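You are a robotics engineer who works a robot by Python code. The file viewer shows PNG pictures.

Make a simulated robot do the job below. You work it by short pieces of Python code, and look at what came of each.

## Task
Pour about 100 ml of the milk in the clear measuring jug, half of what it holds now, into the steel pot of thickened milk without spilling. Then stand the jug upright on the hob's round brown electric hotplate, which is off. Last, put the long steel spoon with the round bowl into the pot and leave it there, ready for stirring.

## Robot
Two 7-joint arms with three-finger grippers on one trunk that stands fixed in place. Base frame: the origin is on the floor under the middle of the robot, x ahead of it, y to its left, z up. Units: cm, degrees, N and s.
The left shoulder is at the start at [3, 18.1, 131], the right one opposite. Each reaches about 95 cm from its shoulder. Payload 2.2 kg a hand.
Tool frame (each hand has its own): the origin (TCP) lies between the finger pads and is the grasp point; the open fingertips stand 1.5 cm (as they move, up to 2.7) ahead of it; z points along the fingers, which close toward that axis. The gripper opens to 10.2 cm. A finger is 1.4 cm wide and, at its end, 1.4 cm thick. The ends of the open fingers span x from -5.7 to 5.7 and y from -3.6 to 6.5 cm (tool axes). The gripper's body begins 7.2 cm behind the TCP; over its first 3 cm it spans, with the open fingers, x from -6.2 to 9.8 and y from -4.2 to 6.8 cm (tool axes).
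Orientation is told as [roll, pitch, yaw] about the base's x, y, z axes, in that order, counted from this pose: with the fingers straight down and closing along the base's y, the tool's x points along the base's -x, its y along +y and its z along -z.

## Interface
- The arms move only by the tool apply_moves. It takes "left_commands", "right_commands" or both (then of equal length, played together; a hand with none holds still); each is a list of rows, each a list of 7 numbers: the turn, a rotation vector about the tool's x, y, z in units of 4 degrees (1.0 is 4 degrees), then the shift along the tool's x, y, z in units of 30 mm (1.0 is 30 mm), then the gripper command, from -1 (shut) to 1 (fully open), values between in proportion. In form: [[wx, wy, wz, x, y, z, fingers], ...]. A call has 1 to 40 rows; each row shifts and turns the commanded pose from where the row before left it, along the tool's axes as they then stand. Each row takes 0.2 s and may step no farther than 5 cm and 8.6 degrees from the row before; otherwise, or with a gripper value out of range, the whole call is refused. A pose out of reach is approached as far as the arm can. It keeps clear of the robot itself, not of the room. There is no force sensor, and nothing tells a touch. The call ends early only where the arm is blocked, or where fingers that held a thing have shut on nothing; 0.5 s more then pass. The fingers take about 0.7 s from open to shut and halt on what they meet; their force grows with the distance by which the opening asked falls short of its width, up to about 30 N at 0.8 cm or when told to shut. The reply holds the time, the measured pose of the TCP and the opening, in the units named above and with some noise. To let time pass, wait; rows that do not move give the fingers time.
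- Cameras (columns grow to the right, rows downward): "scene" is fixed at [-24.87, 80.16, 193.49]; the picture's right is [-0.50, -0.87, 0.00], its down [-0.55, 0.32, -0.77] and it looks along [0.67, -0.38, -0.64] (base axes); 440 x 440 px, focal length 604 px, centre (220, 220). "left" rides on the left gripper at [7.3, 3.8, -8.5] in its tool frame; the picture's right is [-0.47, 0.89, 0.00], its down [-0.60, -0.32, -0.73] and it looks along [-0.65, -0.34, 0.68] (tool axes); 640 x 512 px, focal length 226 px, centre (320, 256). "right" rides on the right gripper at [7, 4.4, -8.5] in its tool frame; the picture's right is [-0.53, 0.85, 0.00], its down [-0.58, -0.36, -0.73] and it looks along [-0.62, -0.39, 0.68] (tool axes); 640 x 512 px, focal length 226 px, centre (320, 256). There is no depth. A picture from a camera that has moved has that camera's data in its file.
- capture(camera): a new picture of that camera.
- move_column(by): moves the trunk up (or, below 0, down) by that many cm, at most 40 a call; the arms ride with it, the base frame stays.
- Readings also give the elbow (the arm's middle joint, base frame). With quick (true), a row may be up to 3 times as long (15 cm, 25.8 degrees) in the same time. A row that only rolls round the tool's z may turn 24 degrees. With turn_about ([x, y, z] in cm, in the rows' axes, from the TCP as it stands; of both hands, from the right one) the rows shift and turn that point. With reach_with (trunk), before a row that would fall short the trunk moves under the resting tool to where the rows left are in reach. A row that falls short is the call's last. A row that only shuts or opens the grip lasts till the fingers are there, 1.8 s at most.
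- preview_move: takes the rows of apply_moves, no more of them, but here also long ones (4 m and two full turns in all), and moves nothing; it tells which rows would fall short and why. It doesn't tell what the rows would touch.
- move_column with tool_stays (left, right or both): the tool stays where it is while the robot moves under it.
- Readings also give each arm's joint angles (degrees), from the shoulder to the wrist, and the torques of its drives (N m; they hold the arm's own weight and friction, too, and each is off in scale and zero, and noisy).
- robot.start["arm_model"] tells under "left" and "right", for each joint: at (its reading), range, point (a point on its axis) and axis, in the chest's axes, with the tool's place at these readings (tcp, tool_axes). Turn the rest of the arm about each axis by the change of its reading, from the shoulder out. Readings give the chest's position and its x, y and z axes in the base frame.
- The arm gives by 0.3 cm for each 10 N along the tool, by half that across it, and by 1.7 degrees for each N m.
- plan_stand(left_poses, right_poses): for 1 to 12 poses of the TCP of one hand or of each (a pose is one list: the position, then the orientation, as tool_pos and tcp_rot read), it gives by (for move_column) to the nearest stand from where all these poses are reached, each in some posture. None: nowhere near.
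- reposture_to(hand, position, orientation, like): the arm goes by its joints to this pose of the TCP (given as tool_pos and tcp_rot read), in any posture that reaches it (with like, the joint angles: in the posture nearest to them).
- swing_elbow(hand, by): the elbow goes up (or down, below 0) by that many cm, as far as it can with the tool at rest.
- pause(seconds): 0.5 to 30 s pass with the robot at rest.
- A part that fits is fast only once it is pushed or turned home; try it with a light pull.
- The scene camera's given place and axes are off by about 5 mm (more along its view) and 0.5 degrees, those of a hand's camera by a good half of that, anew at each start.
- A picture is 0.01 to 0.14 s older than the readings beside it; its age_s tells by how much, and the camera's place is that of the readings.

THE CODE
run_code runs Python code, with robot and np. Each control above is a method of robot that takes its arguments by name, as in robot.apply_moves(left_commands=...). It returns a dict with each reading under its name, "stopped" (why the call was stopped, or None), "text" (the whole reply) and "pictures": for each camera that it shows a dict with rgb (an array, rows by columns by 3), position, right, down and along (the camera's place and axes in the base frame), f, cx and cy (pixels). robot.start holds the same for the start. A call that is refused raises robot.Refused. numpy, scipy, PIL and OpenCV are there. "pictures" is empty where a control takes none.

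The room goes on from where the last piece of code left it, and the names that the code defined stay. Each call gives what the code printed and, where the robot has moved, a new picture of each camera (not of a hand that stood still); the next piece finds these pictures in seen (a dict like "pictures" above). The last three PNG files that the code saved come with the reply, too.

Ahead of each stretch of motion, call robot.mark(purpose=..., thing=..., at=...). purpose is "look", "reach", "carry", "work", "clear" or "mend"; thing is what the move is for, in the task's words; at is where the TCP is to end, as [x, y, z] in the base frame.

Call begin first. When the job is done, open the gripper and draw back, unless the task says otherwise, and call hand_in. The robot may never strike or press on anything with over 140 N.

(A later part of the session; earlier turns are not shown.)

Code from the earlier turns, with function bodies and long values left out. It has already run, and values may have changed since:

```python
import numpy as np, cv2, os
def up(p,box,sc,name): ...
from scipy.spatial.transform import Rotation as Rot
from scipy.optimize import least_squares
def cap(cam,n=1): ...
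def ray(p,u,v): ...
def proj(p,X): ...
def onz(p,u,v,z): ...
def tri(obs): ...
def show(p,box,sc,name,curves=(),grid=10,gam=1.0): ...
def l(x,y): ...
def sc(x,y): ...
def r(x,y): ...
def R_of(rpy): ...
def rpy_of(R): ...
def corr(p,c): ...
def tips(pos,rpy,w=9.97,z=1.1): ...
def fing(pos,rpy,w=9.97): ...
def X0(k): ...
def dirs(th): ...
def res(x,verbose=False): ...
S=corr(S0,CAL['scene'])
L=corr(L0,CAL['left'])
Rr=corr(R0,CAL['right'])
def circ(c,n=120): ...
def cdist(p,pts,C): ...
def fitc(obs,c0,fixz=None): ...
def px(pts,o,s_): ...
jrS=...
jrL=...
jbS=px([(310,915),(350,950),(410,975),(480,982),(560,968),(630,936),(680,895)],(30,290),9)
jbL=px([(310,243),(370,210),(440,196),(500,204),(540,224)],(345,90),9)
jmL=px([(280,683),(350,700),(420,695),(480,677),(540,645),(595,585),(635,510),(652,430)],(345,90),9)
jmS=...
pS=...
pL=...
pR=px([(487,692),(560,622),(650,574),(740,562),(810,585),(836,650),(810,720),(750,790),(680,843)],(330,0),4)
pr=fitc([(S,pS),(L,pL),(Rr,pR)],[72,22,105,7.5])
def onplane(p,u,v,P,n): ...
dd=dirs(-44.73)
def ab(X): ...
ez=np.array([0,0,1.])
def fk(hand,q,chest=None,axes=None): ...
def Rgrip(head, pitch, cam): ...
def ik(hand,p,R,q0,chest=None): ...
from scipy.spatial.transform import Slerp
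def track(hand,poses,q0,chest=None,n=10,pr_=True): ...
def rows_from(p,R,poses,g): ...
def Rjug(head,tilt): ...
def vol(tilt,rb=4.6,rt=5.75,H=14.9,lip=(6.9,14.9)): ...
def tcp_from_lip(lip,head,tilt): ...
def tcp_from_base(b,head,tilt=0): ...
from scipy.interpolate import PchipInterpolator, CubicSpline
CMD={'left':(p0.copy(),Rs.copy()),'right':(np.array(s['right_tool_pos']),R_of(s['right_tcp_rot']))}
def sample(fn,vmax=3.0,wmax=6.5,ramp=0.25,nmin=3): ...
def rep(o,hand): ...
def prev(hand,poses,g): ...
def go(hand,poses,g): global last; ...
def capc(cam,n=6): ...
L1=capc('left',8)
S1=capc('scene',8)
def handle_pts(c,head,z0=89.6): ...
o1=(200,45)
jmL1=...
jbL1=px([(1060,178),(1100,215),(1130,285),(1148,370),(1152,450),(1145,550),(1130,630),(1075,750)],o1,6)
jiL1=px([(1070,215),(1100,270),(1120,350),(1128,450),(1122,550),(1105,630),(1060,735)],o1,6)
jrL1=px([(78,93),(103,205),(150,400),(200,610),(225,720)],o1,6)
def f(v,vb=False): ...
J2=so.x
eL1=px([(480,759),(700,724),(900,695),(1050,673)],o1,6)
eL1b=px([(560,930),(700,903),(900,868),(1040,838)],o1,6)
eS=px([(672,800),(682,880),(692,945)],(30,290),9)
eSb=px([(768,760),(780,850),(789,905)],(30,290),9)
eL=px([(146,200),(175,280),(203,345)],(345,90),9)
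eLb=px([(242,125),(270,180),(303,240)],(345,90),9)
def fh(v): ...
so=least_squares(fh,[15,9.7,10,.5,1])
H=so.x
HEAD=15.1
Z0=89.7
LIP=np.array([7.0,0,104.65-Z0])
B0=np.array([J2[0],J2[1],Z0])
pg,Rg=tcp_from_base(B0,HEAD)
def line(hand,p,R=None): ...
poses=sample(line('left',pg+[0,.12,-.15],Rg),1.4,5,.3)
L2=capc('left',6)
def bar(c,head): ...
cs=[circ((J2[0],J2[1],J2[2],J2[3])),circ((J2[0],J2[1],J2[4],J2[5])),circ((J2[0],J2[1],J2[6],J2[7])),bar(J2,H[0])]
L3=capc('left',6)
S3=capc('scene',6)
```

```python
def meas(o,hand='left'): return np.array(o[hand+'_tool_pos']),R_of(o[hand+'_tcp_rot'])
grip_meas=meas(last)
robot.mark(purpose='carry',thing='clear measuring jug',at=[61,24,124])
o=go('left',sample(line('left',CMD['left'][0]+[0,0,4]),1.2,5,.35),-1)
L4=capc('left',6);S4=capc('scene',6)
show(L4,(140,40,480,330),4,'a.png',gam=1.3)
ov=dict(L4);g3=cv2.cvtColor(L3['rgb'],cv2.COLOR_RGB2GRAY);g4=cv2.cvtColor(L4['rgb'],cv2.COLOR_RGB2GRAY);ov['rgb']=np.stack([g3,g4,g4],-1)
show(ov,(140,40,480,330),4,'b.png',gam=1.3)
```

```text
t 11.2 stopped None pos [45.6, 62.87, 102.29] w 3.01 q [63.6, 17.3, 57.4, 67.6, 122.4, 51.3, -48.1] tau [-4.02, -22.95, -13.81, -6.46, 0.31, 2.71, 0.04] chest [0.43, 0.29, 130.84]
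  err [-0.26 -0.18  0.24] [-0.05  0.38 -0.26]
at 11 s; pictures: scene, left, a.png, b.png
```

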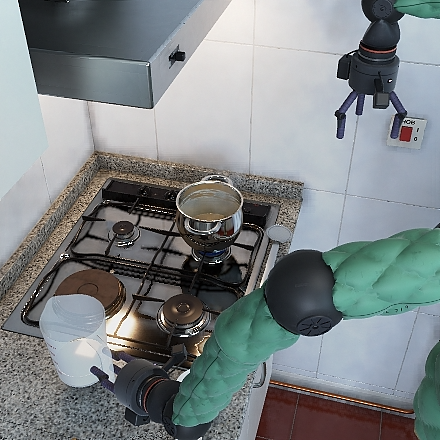

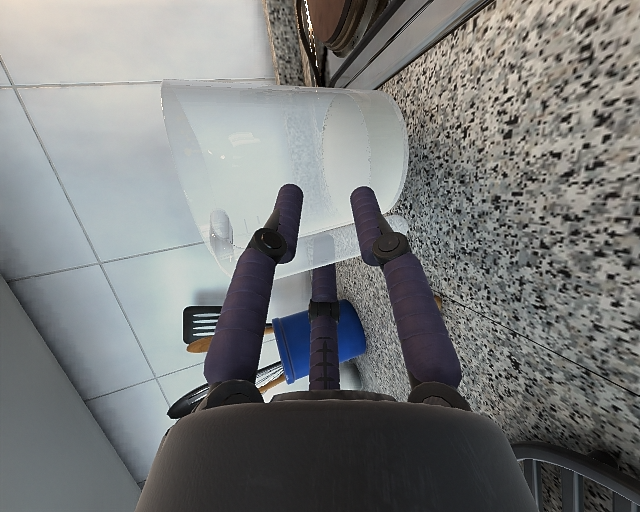

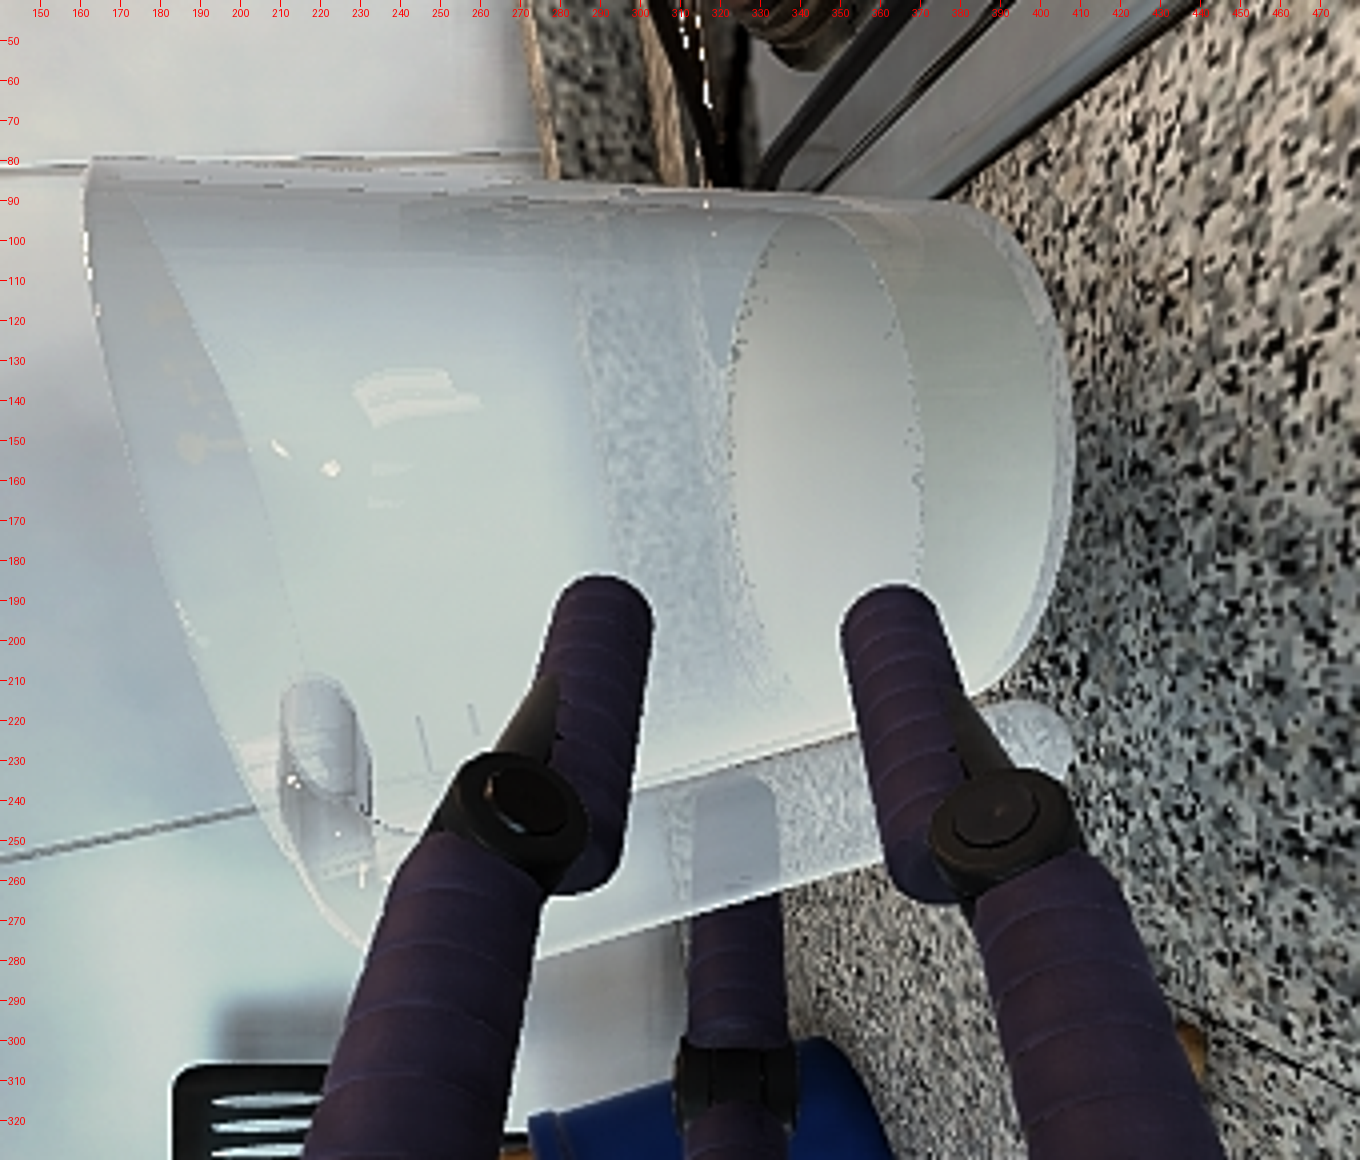

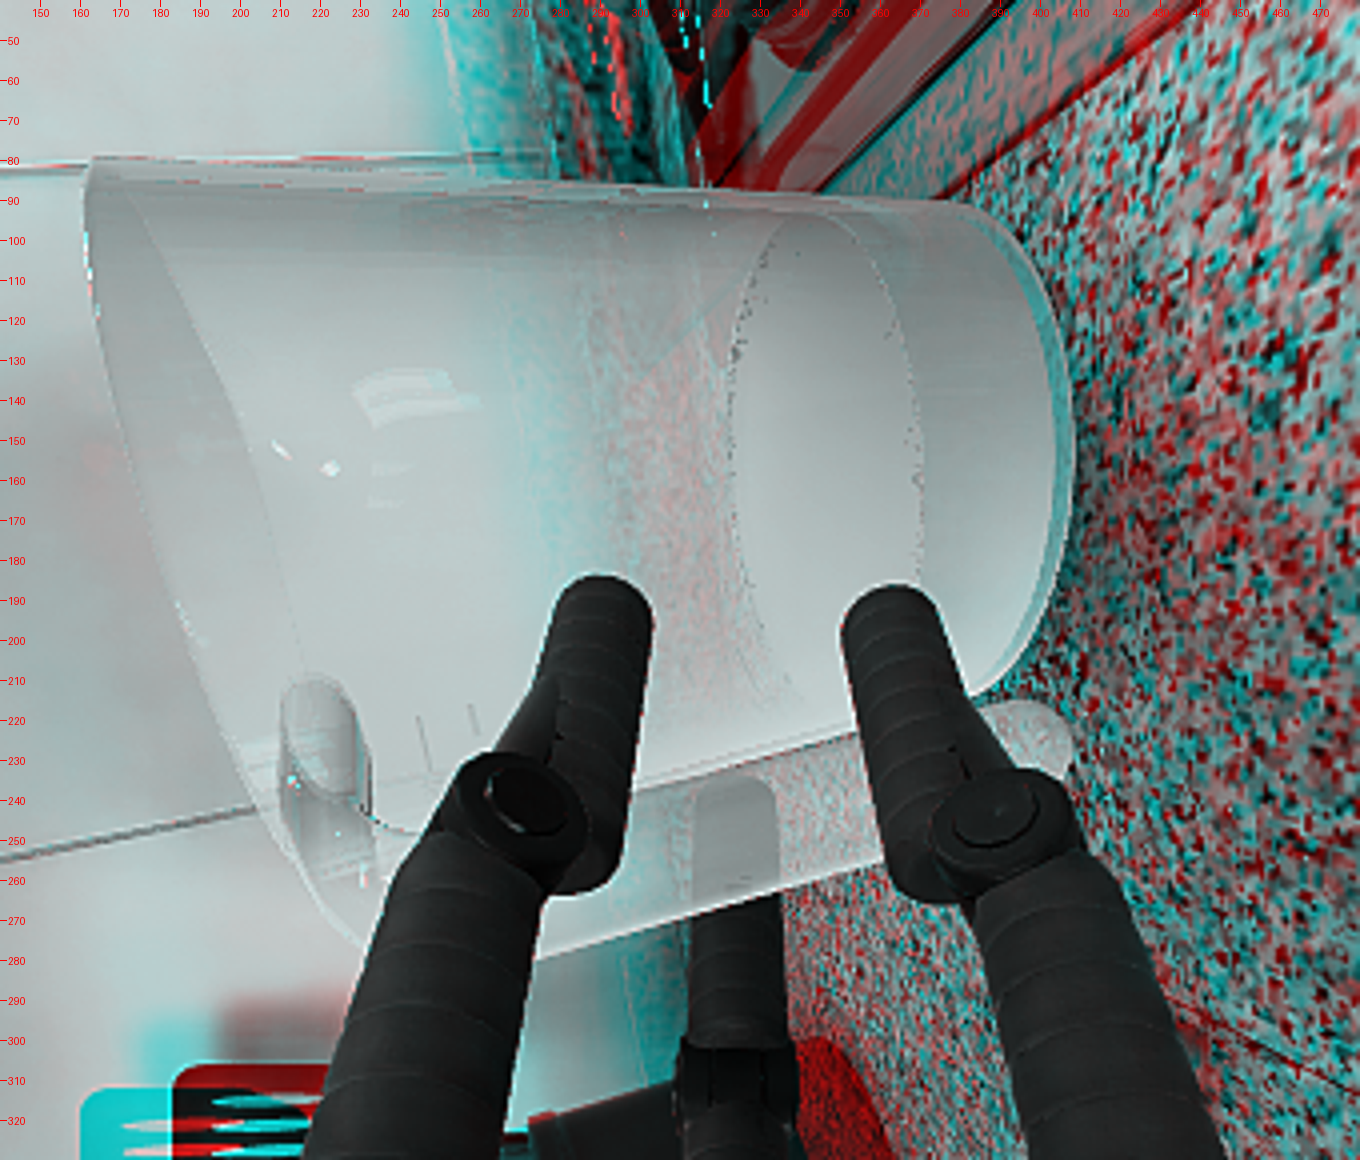

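```python
# grasp transform from the measured pose
Rj0=Rjug(HEAD,0);G=Rj0.T@(grip_meas[0]-B0);RG=Rj0.T@grip_meas[1];print(G)
def jug_of(p,R):
    Rj=R@RG.T;return p-Rj@G,Rj
an=np.linspace(0,2*np.pi,36,endpoint=False)
JP=np.array([[ (5.05+.9*h/15)*np.cos(a),(5.05+.9*h/15)*np.sin(a),h] for h in np.linspace(0,15,11) for a in an]+[LIP])
hd=tri([(S,205,231.5),(L,283.5,274),(Rr,534,114)]);print('pot handle',hd)
PC=np.array([77.1,25.1,105.4])
PP=np.array([[PC[0]+r*np.cos(a),PC[1]+r*np.sin(a),z] for r,z in ((8.1,105.5),(8.5,102),(8.5,99)) for a in np.linspace(0,6.28,60)]+[[PC[0]+r*np.cos(a),PC[1]+r*np.sin(a),105] for r in (10,12.5) for a in np.radians(np.linspace(115,165,8))])
from scipy.spatial.distance import cdist
def rightbody():
    p,R=CMD['right'];o=[(p+R@[0,0,-z],4.7) for z in np.linspace(8,23,8)]+[(p+R@[7,4.4,-8.5],2.6),(p+R@[-2.5,4.3,-11],2.5)]
    o+=[(p+R@[r*np.cos(a),r*np.sin(a),z],1.2) for a in np.radians([90,-30,210]) for r,z in ((5.8,1),(6.6,-3.6))]
    return np.array([a for a,b in o]),np.array([b for a,b in o])
def clear(poses):
    RBp,RBr=rightbody();out=[]
    for p,R in poses:
        b,Rj=jug_of(p,R);X=JP@Rj.T+b
        o=[(p+R@[0,0,-z],4.7) for z in np.linspace(8,23,8)]+[(p+R@[7.3,3.8,-8.5],2.6)]
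        Lp=np.array([a for a,b in o]);Lr=np.array([b for a,b in o]);w=ab(Lp[7])
        out.append([cdist(X,PP).min(),X[:,2].min(),(cdist(Lp,RBp)-Lr[:,None]-RBr).min(),np.linalg.norm(np.maximum(0,np.array([-1,69,150.5])-w))-4.5])
    print(np.array(out).round(1).T)
def lippath(W):
    W=np.array(W,float);t=np.linspace(0,1,len(W));sp=PchipInterpolator(t,W)
    p_,R_=CMD['left'];a,Ra=tcp_from_lip(W[0,:3],W[0,3],W[0,4]);dp=p_-a;dr=Rot.from_matrix(R_@Ra.T).as_rotvec()
    def fn(u):
        w=sp(u);p,R=tcp_from_lip(w[:3],w[3],w[4]);k=max(0,1-2*u)
        return p+dp*k,Rot.from_rotvec(dr*k).as_matrix()@R
    return fn
b,Rj=jug_of(*CMD['left']);l0=b+Rj@LIP;print(l0)
np.set_printoptions(linewidth=200,suppress=True)
W=[[*l0,HEAD,0],[63,63,115.5,11,1],[66.5,49,117,4,10],[71,34,116,0,30],[74.4,25.1,111,0,52]]
poses=sample(lippath(W),2.4,3.0,.22);clear(poses);prev('left',poses,-1)
track('left',poses,last['left_joint angles'],n=1);
```

```text
[-9.9244274  -0.60083712  8.45      ]
pot handle (array([ 67.73,  31.77, 105.27]), [[-2.0, 0.2], [-1.3, 0.4], [-1.2, -0.1]])
[ 61.98990068  68.13191464 108.60370458]
[[ 28.4  28.4  28.3  27.9  27.3  26.1  24.1  21.9  19.6  17.4  15.3  13.3  11.4   9.6   7.9   6.6   5.5   4.5   3.8   3.2   2.7   2.3   1.9   1.7   1.6   1.6   1.7   1.7   1.6   1.6]
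 [ 93.8  94.3  95.2  96.4  97.9  99.4 100.7 101.3 101.7 102.  102.3 102.6 102.7 102.9 103.1 103.3 103.5 103.7 103.9 104.2 104.2 104.2 104.1 103.9 103.8 103.6 103.5 103.4 103.4 103.3]
 [ 46.9  46.6  46.   45.1  43.9  42.2  40.   37.7  35.5  33.2  30.8  28.5  26.1  23.7  21.3  19.   16.7  14.6  12.5  10.6   9.    7.6   6.6   6.    5.9   5.9   6.1   6.3   6.4   6.4]
 [ 42.6  42.1  41.3  40.2  38.8  37.2  35.6  34.1  32.5  30.9  29.3  27.8  26.4  24.8  23.2  21.9  20.7  19.7  18.8  17.8  17.1  16.4  15.6  14.8  14.2  13.7  13.3  13.   12.7  12.6]]
30 rows: every row is in reach
   [ 63.  19.  57.  66. 123.  51. -48.] 0.0 elbow [-22.   42.4 140.9] wrist [-22.6  58.5 110. ]
   [ 63.  18.  57.  67. 122.  51. -47.] 0.0 elbow [-22.   42.3 141.3] wrist [-22.6  58.5 110.6]
   [ 63.  16.  57.  68. 122.  51. -47.] 0.0 elbow [-22.   42.  142.1] wrist [-22.7  58.5 111.5]
   [ 63.  14.  57.  70. 121.  50. -46.] 0.0 elbow [-21.9  41.6 143.2] wrist [-22.6  58.4 112.8]
   [ 62.  12.  57.  72. 120.  50. -45.] 0.0 elbow [-21.7  41.  144.6] wrist [-22.2  58.1 114.3]
   [ 61.   8.  57.  75. 120.  49. -45.] 0.0 elbow [-21.3  40.3 146.1] wrist [-21.6  57.7 116. ]
   [ 60.   5.  57.  78. 119.  48. -45.] 0.0 elbow [-20.9  39.5 147.6] wrist [-20.6  57.  117.6]
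   [ 58.   2.  57.  81. 119.  47. -45.] 0.0 elbow [-20.2  38.7 149. ] wrist [-19.2  56.2 119. ]
   [ 56.  -1.  58.  84. 119.  44. -45.] 0.0 elbow [-19.6  37.8 150.3] wrist [-17.6  55.5 120.4]
   [ 54.  -4.  58.  87. 119.  42. -45.] 0.0 elbow [-18.9  36.9 151.5] wrist [-15.9  54.7 121.8]
   [ 51.  -6.  58.  89. 120.  39. -45.] 0.0 elbow [-18.3  36.  152.7] wrist [-14.1  54.  123.2]
   [ 48.  -9.  58.  92. 121.  35. -45.] 0.0 elbow [-17.7  35.1 153.7] wrist [-12.3  53.3 124.6]
   [ 45. -11.  57.  94. 122.  31. -45.] 0.0 elbow [-17.1  34.2 154.7] wrist [-10.2  52.6 126.1]
   [ 41. -13.  57.  95. 123.  26. -44.] 0.0 elbow [-16.5  33.3 155.7] wrist [ -8.1  52.1 127.7]
   [ 37. -14.  56.  97. 124.  21. -43.] 0.0 elbow [-16.   32.5 156.6] wrist [ -5.9  51.6 129.4]
   [ 33. -15.  54.  98. 125.  16. -41.] 0.0 elbow [-15.5  31.9 157.4] wrist [ -3.8  51.3 131.1]
   [ 29. -14.  52.  99. 126.  10. -39.] 0.0 elbow [-15.1  31.6 158.2] wrist [ -1.6  51.1 132.8]
   [ 25. -13.  49. 100. 126.   5. -37.] 0.0 elbow [-14.6  31.7 158.9] wrist [  0.7  51.  134.3]
   [ 21. -10.  44. 102. 127.  -0. -36.] 0.0 elbow [-13.9  32.  159.7] wrist [  2.9  50.9 135.9]
   [ 17.  -7.  39. 103. 130.  -5. -36.] 0.0 elbow [-13.2  32.5 160.3] wrist [  5.2  50.9 137.3]
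   [ 14.  -4.  35. 102. 134. -10. -38.] 0.0 elbow [-12.3  33.  160.7] wrist [  7.4  51.  138.5]
   [ 11.  -1.  33. 101. 138. -15. -39.] 0.0 elbow [-11.2  33.5 160.8] wrist [  9.7  51.3 139.5]
   [  9.   2.  31.  99. 141. -20. -40.] 0.0 elbow [-10.1  34.  160.7] wrist [ 11.8  51.6 140.3]
   [  7.   5.  29.  97. 143. -25. -41.] 0.0 elbow [ -8.9  34.6 160.5] wrist [ 13.9  52.1 140.9]
   [  5.   8.  28.  95. 145. -29. -42.] 0.0 elbow [ -7.7  35.1 160.3] wrist [ 15.7  52.6 141.4]
   [  4.  10.  27.  93. 147. -32. -43.] 0.0 elbow [ -6.8  35.6 160. ] wrist [ 17.1  53.1 141.7]
   [  3.  11.  26.  91. 148. -34. -43.] 0.0 elbow [ -6.1  36.  159.7] wrist [ 18.2  53.4 141.9]
   [  3.  13.  25.  90. 149. -36. -44.] 0.0 elbow [ -5.5  36.2 159.5] wrist [ 18.9  53.7 142. ]
   [  3.  13.  25.  89. 149. -37. -44.] 0.0 elbow [ -5.2  36.4 159.4] wrist [ 19.4  53.9 142.1]
   [  3.  14.  25.  89. 150. -37. -44.] 0.0 elbow [ -5.1  36.4 159.3] wrist [ 19.5  54.  142.1]
at 11 s; pictures: scene
```

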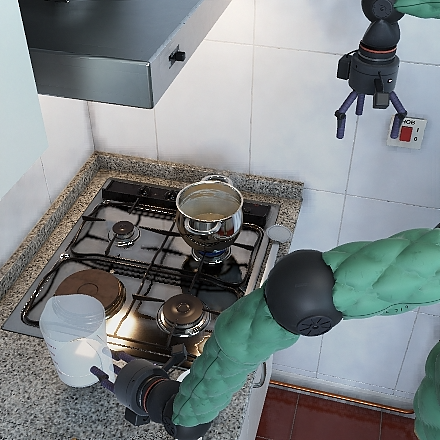

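```python
W=[[*l0,HEAD,0],[63,63,116,11,1],[66,49,118.5,4,10],[70.5,34,118,0,30],[74.2,25.1,112.6,0,52]]
poses=sample(lippath(W),2.3,2.8,.24);clear(poses)
q=np.array(last['left_joint angles']);Q=[]
for pp in poses: q,_=ik('left',*pp,q);Q.append(q)
dq=np.abs(np.diff(Q,axis=0)).max(0);print(dq.round(1),Q[-1].round())
if prev('left',poses,-1) and dq.max()<14:
    o=go('left',poses,-1)
    L5=capc('left',6);S5=capc('scene',6);R5=capc('right',6)
    def jugcurves(o):
        b,Rj=jug_of(*meas(o));return [circ((0,0,J2[2]-Z0,5.92))@Rj.T+b,circ((0,0,.4,5.1))@Rj.T+b,b+Rj@LIP,circ(pr)]
    show(L5,(140,0,480,290),4,'a.png',gam=1.3)
    show(S5,(150,130,320,300),6,'b.png',jugcurves(o))
    show(R5,(380,0,640,260),4,'c.png',jugcurves(o))
```

```text
[[ 28.4  28.4  28.3  28.1  27.7  27.   25.9  24.2  22.2  20.2  18.2  16.3  14.5  12.6  11.    9.5   8.2   7.2   6.3   5.6   5.1   4.6   4.3   3.9   3.6   3.4   3.2   3.    2.9   2.9   2.8   2.8
    2.8]
 [ 93.8  94.2  94.9  95.9  97.1  98.5  99.9 101.2 102.1 102.7 103.2 103.7 104.  104.2 104.4 104.6 104.8 105.1 105.4 105.7 106.  106.2 106.3 106.3 106.1 105.9 105.7 105.4 105.3 105.1 105.  105.
  104.9]
 [ 46.9  46.7  46.2  45.6  44.6  43.3  41.7  39.7  37.6  35.4  33.2  30.9  28.7  26.4  24.1  21.7  19.5  17.3  15.2  13.2  11.2   9.4   7.8   6.5   5.5   5.    4.7   4.8   4.9   5.2   5.3   5.5
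    5.5]
 [ 42.6  42.2  41.6  40.8  39.6  38.3  36.8  35.2  33.5  32.   30.4  28.9  27.4  26.1  24.6  23.1  21.7  20.5  19.4  18.5  17.7  17.   16.2  15.6  15.   14.4  13.8  13.3  12.9  12.5  12.3  12.1
   12.1]]
[3.9 4.8 8.  3.3 5.3 5.1 2.8] [  2.  18.  13.  95. 150. -38. -44.]
33 rows: every row is in reach
t 18.4 stopped None pos [58.56, 24.42, 122.1] w 3.01 q [1.7, 19.6, 7.9, 100.0, 149.0, -37.0, -42.8] tau [-6.27, -18.68, -13.56, -9.62, -0.32, 1.06, 0.06] chest [0.45, 0.08, 131.0]
  err [-0.1  -0.08  0.17] [-0.08 -0.14 -0.19]
at 18 s; pictures: scene, left, a.png, b.png, c.png
```

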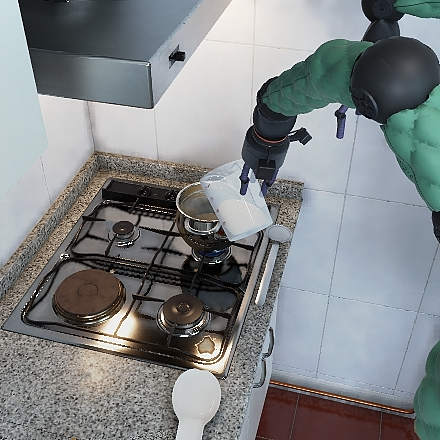

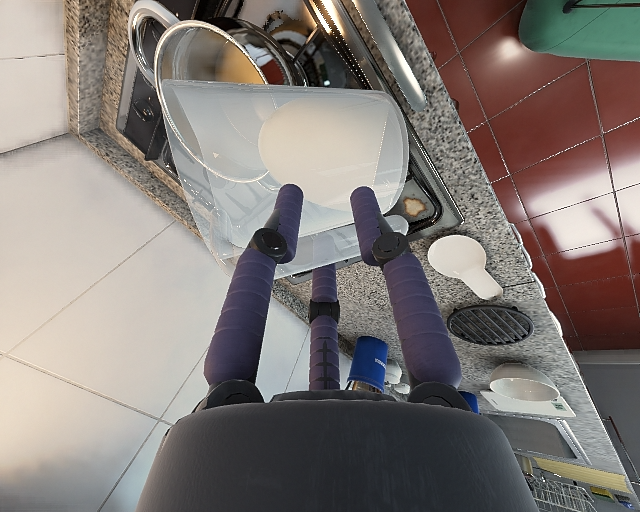

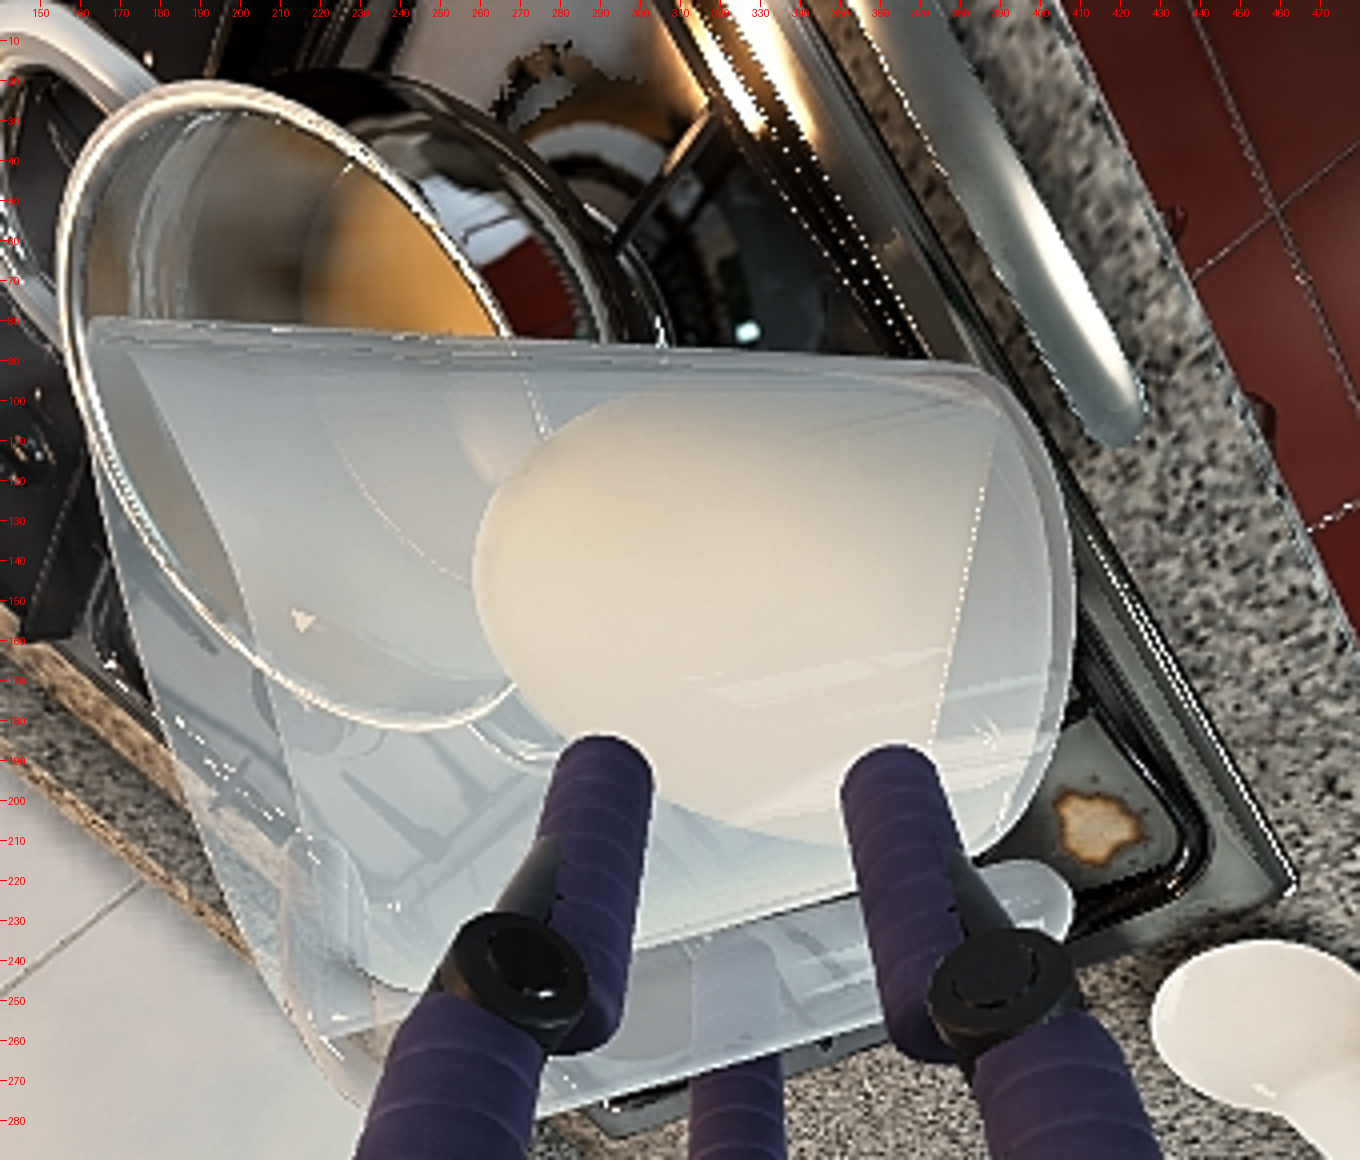

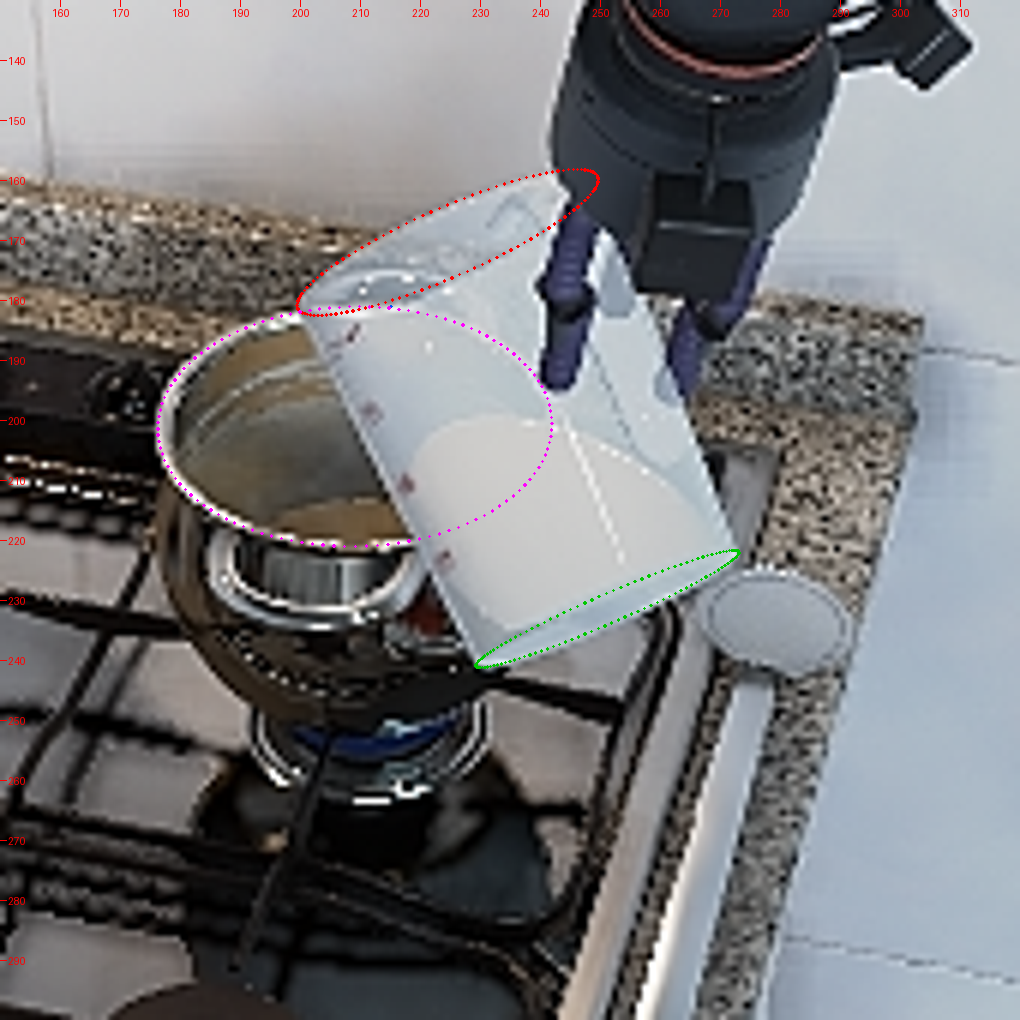

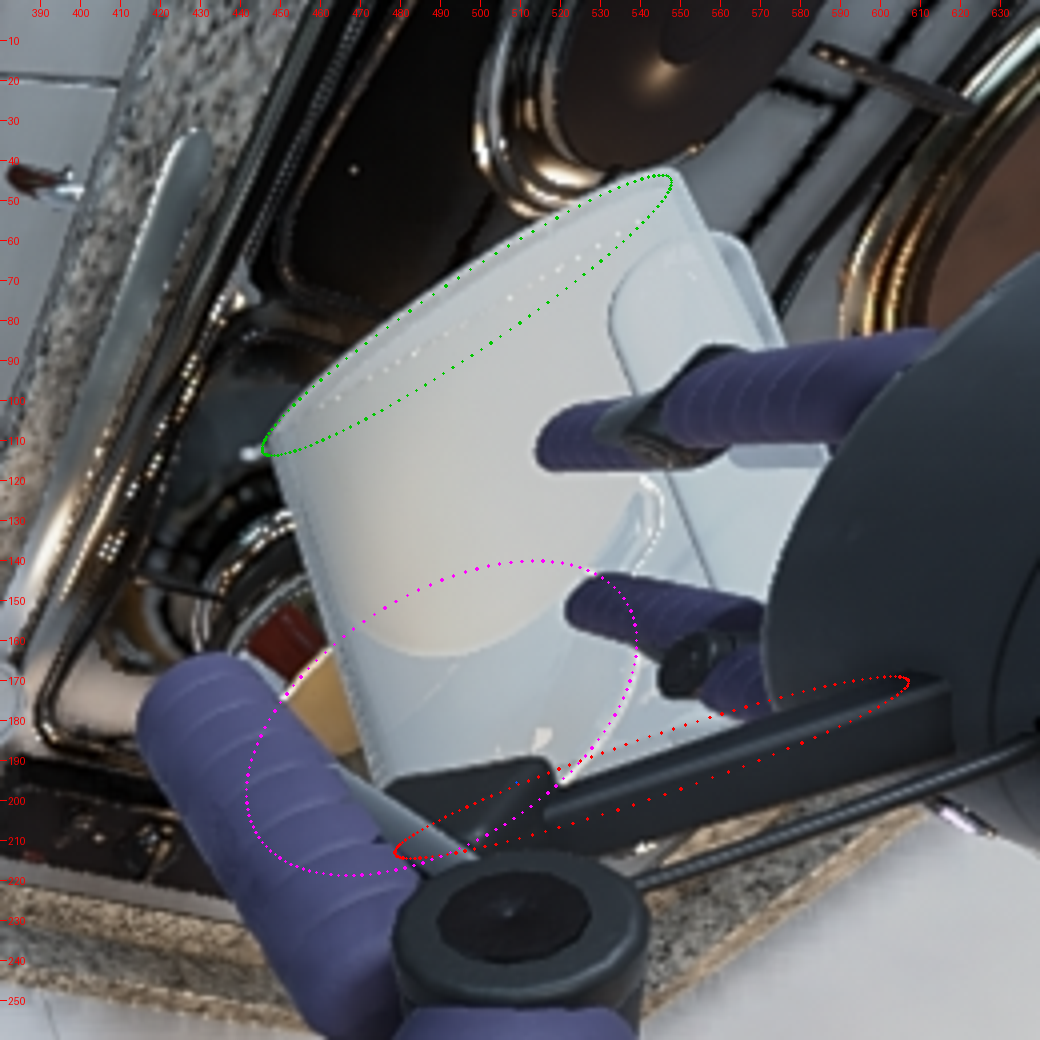

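```python
from scipy.spatial.distance import cdist as sdist
def cd(p,pts,C):
    q=proj(p,C);pts=np.atleast_2d(pts)
    a=q[:-1][None];b=q[1:][None];P=pts[:,None]
    t=np.clip(((P-a)*(b-a)).sum(-1)/(1e-9+((b-a)**2).sum(-1)),0,1)
    dv=P-a-t[...,None]*(b-a);d=np.linalg.norm(dv,axis=-1);i=d.argmin(1);k=np.arange(len(pts))
    e=(b-a)[0,i];sg=np.sign(e[:,0]*dv[k,i,1]-e[:,1]*dv[k,i,0])
    return d[k,i]*sg
def camM(p): return np.stack([p['right'],p['down'],p['along']],1)
# camera in the jug's frame
CJ=dict(L3);CJ['position']=Rj0.T@(L3['position']-B0);CJ['right'],CJ['down'],CJ['along']=(Rj0.T@camM(L3)).T
def upj(p): return camM(CJ)@camM(p).T@ez
def outline(g,n,d):
    du,dv,hb,rb,k=g;a=np.linspace(-np.pi,np.pi,721);c,s_=np.cos(a),np.sin(a);m=n[0]*c+n[1]*s_
    h=(d-rb*m)/(n[2]+k*m);ok=h>=0;r=rb+k*h
    X=np.stack([r*c,r*s_,h],1)[ok]
    if not ok.all():
        mm=np.hypot(n[0],n[1]);a0=np.arctan2(n[1],n[0]);da=np.arccos(np.clip(d/(rb*mm),-1,1))
        E=[np.array([rb*np.cos(t),rb*np.sin(t),0]) for t in (a0+da,a0-da)];E.sort(key=lambda e:e[1])
        X=np.vstack([E[0],X,E[1],E[0]])
    return X+[du,dv,hb]
def volume(g,n,d):
    du,dv,hb,rb,k=g;h=(np.arange(1500)+.5)/100;r=rb+k*h;mm=max(1e-4,np.hypot(n[0],n[1]))
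    c=np.clip(-(d-n[2]*h)/mm/r,-1,1);return np.sum(r*r*(np.arccos(c)-c*np.sqrt(1-c*c)))/100
m4=px([(790,224),(760,270),(740,340),(729,430),(732,520),(748,600),(775,665),(860,238),(893,300),(912,390),(921,480),(920,550),(820,215)],(140,40),4)
b4=px([(1000,250),(1030,315),(1048,400),(1051,480),(1042,560),(1020,630),(990,675)],(140,40),4)
m5=px([(640,394),(590,410),(545,436),(500,480),(478,525),(473,575),(484,630),(515,685),(560,732),(680,806),(740,830),(810,845),(993,440),(978,520),(960,610),(935,740)],(140,0),4)
n4,n5=upj(L4),upj(L5);print(n4,np.degrees(np.arccos(n5[2])))
def fg(v,vb=False):
    g=v[:5];o=[cd(CJ,m4,outline(g,n4,v[5])),cd(CJ,m5,outline(g,n5,v[6])),cd(CJ,b4,circ((g[0],g[1],g[2],g[3]),200)),[g[0]/.1,g[1]/.1]]
    if vb: print([np.round(e,1).tolist() for e in o])
    return np.concatenate(o)
so=least_squares(fg,[0,0,.6,4.8,.06,2.6,0]);GG=so.x[:5];print(so.x.round(3));fg(so.x,1)
print('V',volume(GG,n4,so.x[5]),volume(GG,n5,so.x[6]))
def inj(p): q=dict(CJ);q['rgb']=p['rgb'];return q
show(inj(L5),(140,0,480,290),4,'a.png',[outline(GG,n5,so.x[6])[::4],circ((GG[0],GG[1],GG[2],GG[3])),circ((0,0,14.95,5.85)),LIP],gam=1.3)
pL5=px([(215,90),(150,103),(95,150),(68,230),(68,330),(95,450),(160,570),(260,668),(350,712),(440,722),(510,690),(495,305),(430,205),(350,140),(280,103)],(140,0),4)
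cdist_=cdist;cdist=cd
pr2=fitc([(S,pS),(L,pL),(Rr,pR),(L5,pL5)],pr);fitc([(L5,pL5)],pr,105.4);cdist=sdist
for t in range(60,80,1):
    n=np.array([-np.sin(np.radians(t)),0,np.cos(np.radians(t))])
    print(t,[round(volume(GG,n,n@[lu,0,14.95-GG[2]])) for lu in (7.0,6.5,5.75)],end='; ')
```

```text
[-0.00639475  0.0037293   0.9999726 ] 51.969020267797255
[-0.072  0.142  0.893  4.97   0.032  2.561  1.355]
[[-0.8, -1.8, -1.9, -1.0, -0.2, 0.0, -0.2, 0.7, 0.1, -1.5, -1.7, -1.7, -0.1], [-0.6, 0.1, 0.3, 0.5, 0.4, 0.0, 0.2, 0.2, 0.0, -0.1, 0.4, 0.0, -1.7, -0.9, -0.4, 0.7], [1.2, 0.5, 0.3, 0.3, 0.6, 0.9, 0.8], [-0.7, 1.4]]
V 202.07981587521317 219.92252215567794
[ 76.98  24.94 105.36   7.9 ] 2.14
[ 76.87  24.92 105.4    7.9 ] 1.95
60 [244, 293, 375]; 61 [224, 272, 353]; 62 [205, 252, 332]; 63 [187, 233, 312]; 64 [170, 214, 292]; 65 [153, 196, 272]; 66 [137, 178, 253]; 67 [121, 161, 234]; 68 [106, 145, 216]; 69 [93, 129, 198]; 70 [80, 115, 181]; 71 [67, 100, 164]; 72 [56, 87, 148]; 73 [46, 74, 133]; 74 [36, 62, 118]; 75 [27, 51, 104]; 76 [20, 41, 90]; 77 [13, 32, 77]; 78 [8, 23, 65]; 79 [4, 16, 53];
at 18 s; pictures: a.png
```

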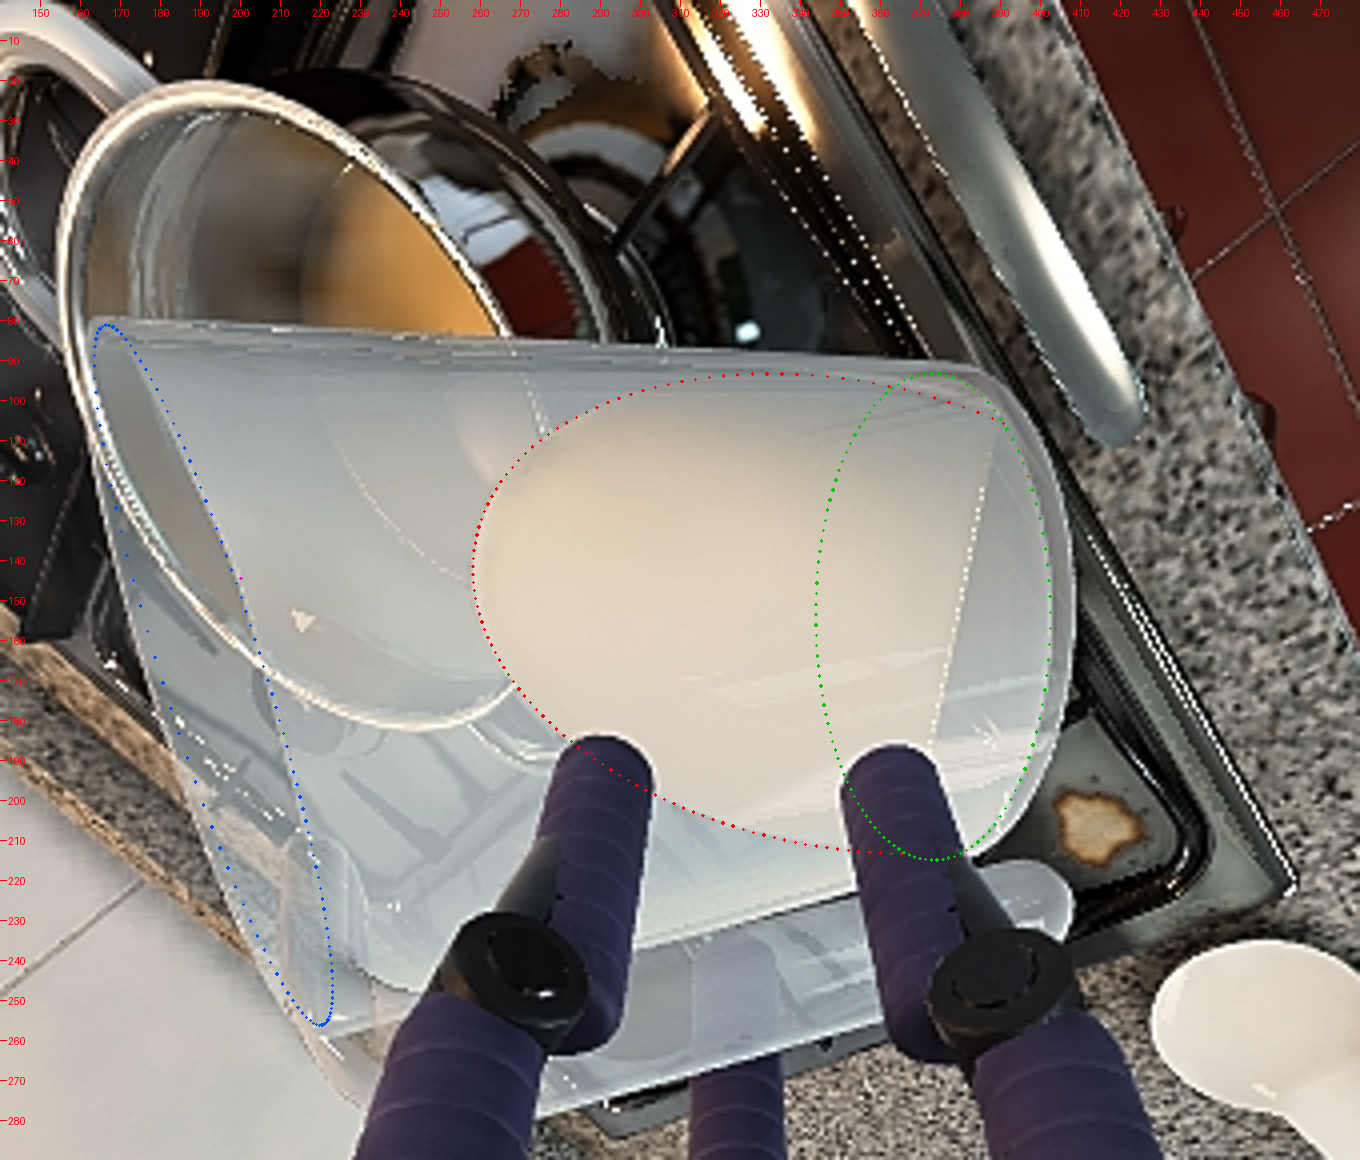

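```python
def lip_at(t): return [np.interp(t,[52,64,76],[74.2,75.0,75.0]),25.0,np.interp(t,[52,60,67,76],[112.6,110.8,109.8,109.0])]
def tiltposes(ts): return [tcp_from_lip(lip_at(t),0,t) for t in ts]
test=tiltposes([54,58,62,66,70,74,78]);clear(test);prev('left',test,-1)
poses=tiltposes([53,55,57.2,59.3,61,62.5,63.8,65,66,66.7,67])
robot.mark(purpose='work',thing='milk in the clear measuring jug',at=poses[-1][0].round(1).tolist())
o=go('left',poses,-1)
L6=capc('left',1);S6=capc('scene',1)
n6=upj(L6);print(np.degrees(np.arccos(n6[2])))
from scipy.optimize import brentq
def dfor(n,V,g=None): g=GG if g is None else g;return brentq(lambda d:volume(g,n,d)-V,-8,10)
show(inj(L6),(140,0,480,290),4,'a.png',[outline(GG,n6,dfor(n6,V))[::4] for V in (220,165,110)],gam=1.3)
show(S6,(150,130,320,300),6,'b.png')
```

```text
[[  2.9   2.8   2.8   3.    3.3   3.4   3.7]
 [104.9 105.  105.2 105.6 106.3 106.9 107.8]
 [  6.    7.3   8.2   9.4  10.9  12.6  14.2]
 [ 11.2   9.4   7.4   5.6   3.8   2.1   0.4]]
7 rows: every row is in reach
t 21.1 stopped None pos [62.25, 24.28, 122.96] w 3.01 q [0.6, 34.8, 1.5, 79.9, 157.8, -62.1, -51.3] tau [-7.25, -22.62, -14.56, -9.73, -0.02, 0.15, 0.0] chest [0.47, 0.07, 131.0]
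  err [-0.15 -0.12  0.12] [-0.11 -0.21 -0.34]
66.911413816199
at 21 s; pictures: scene, left, a.png, b.png
```

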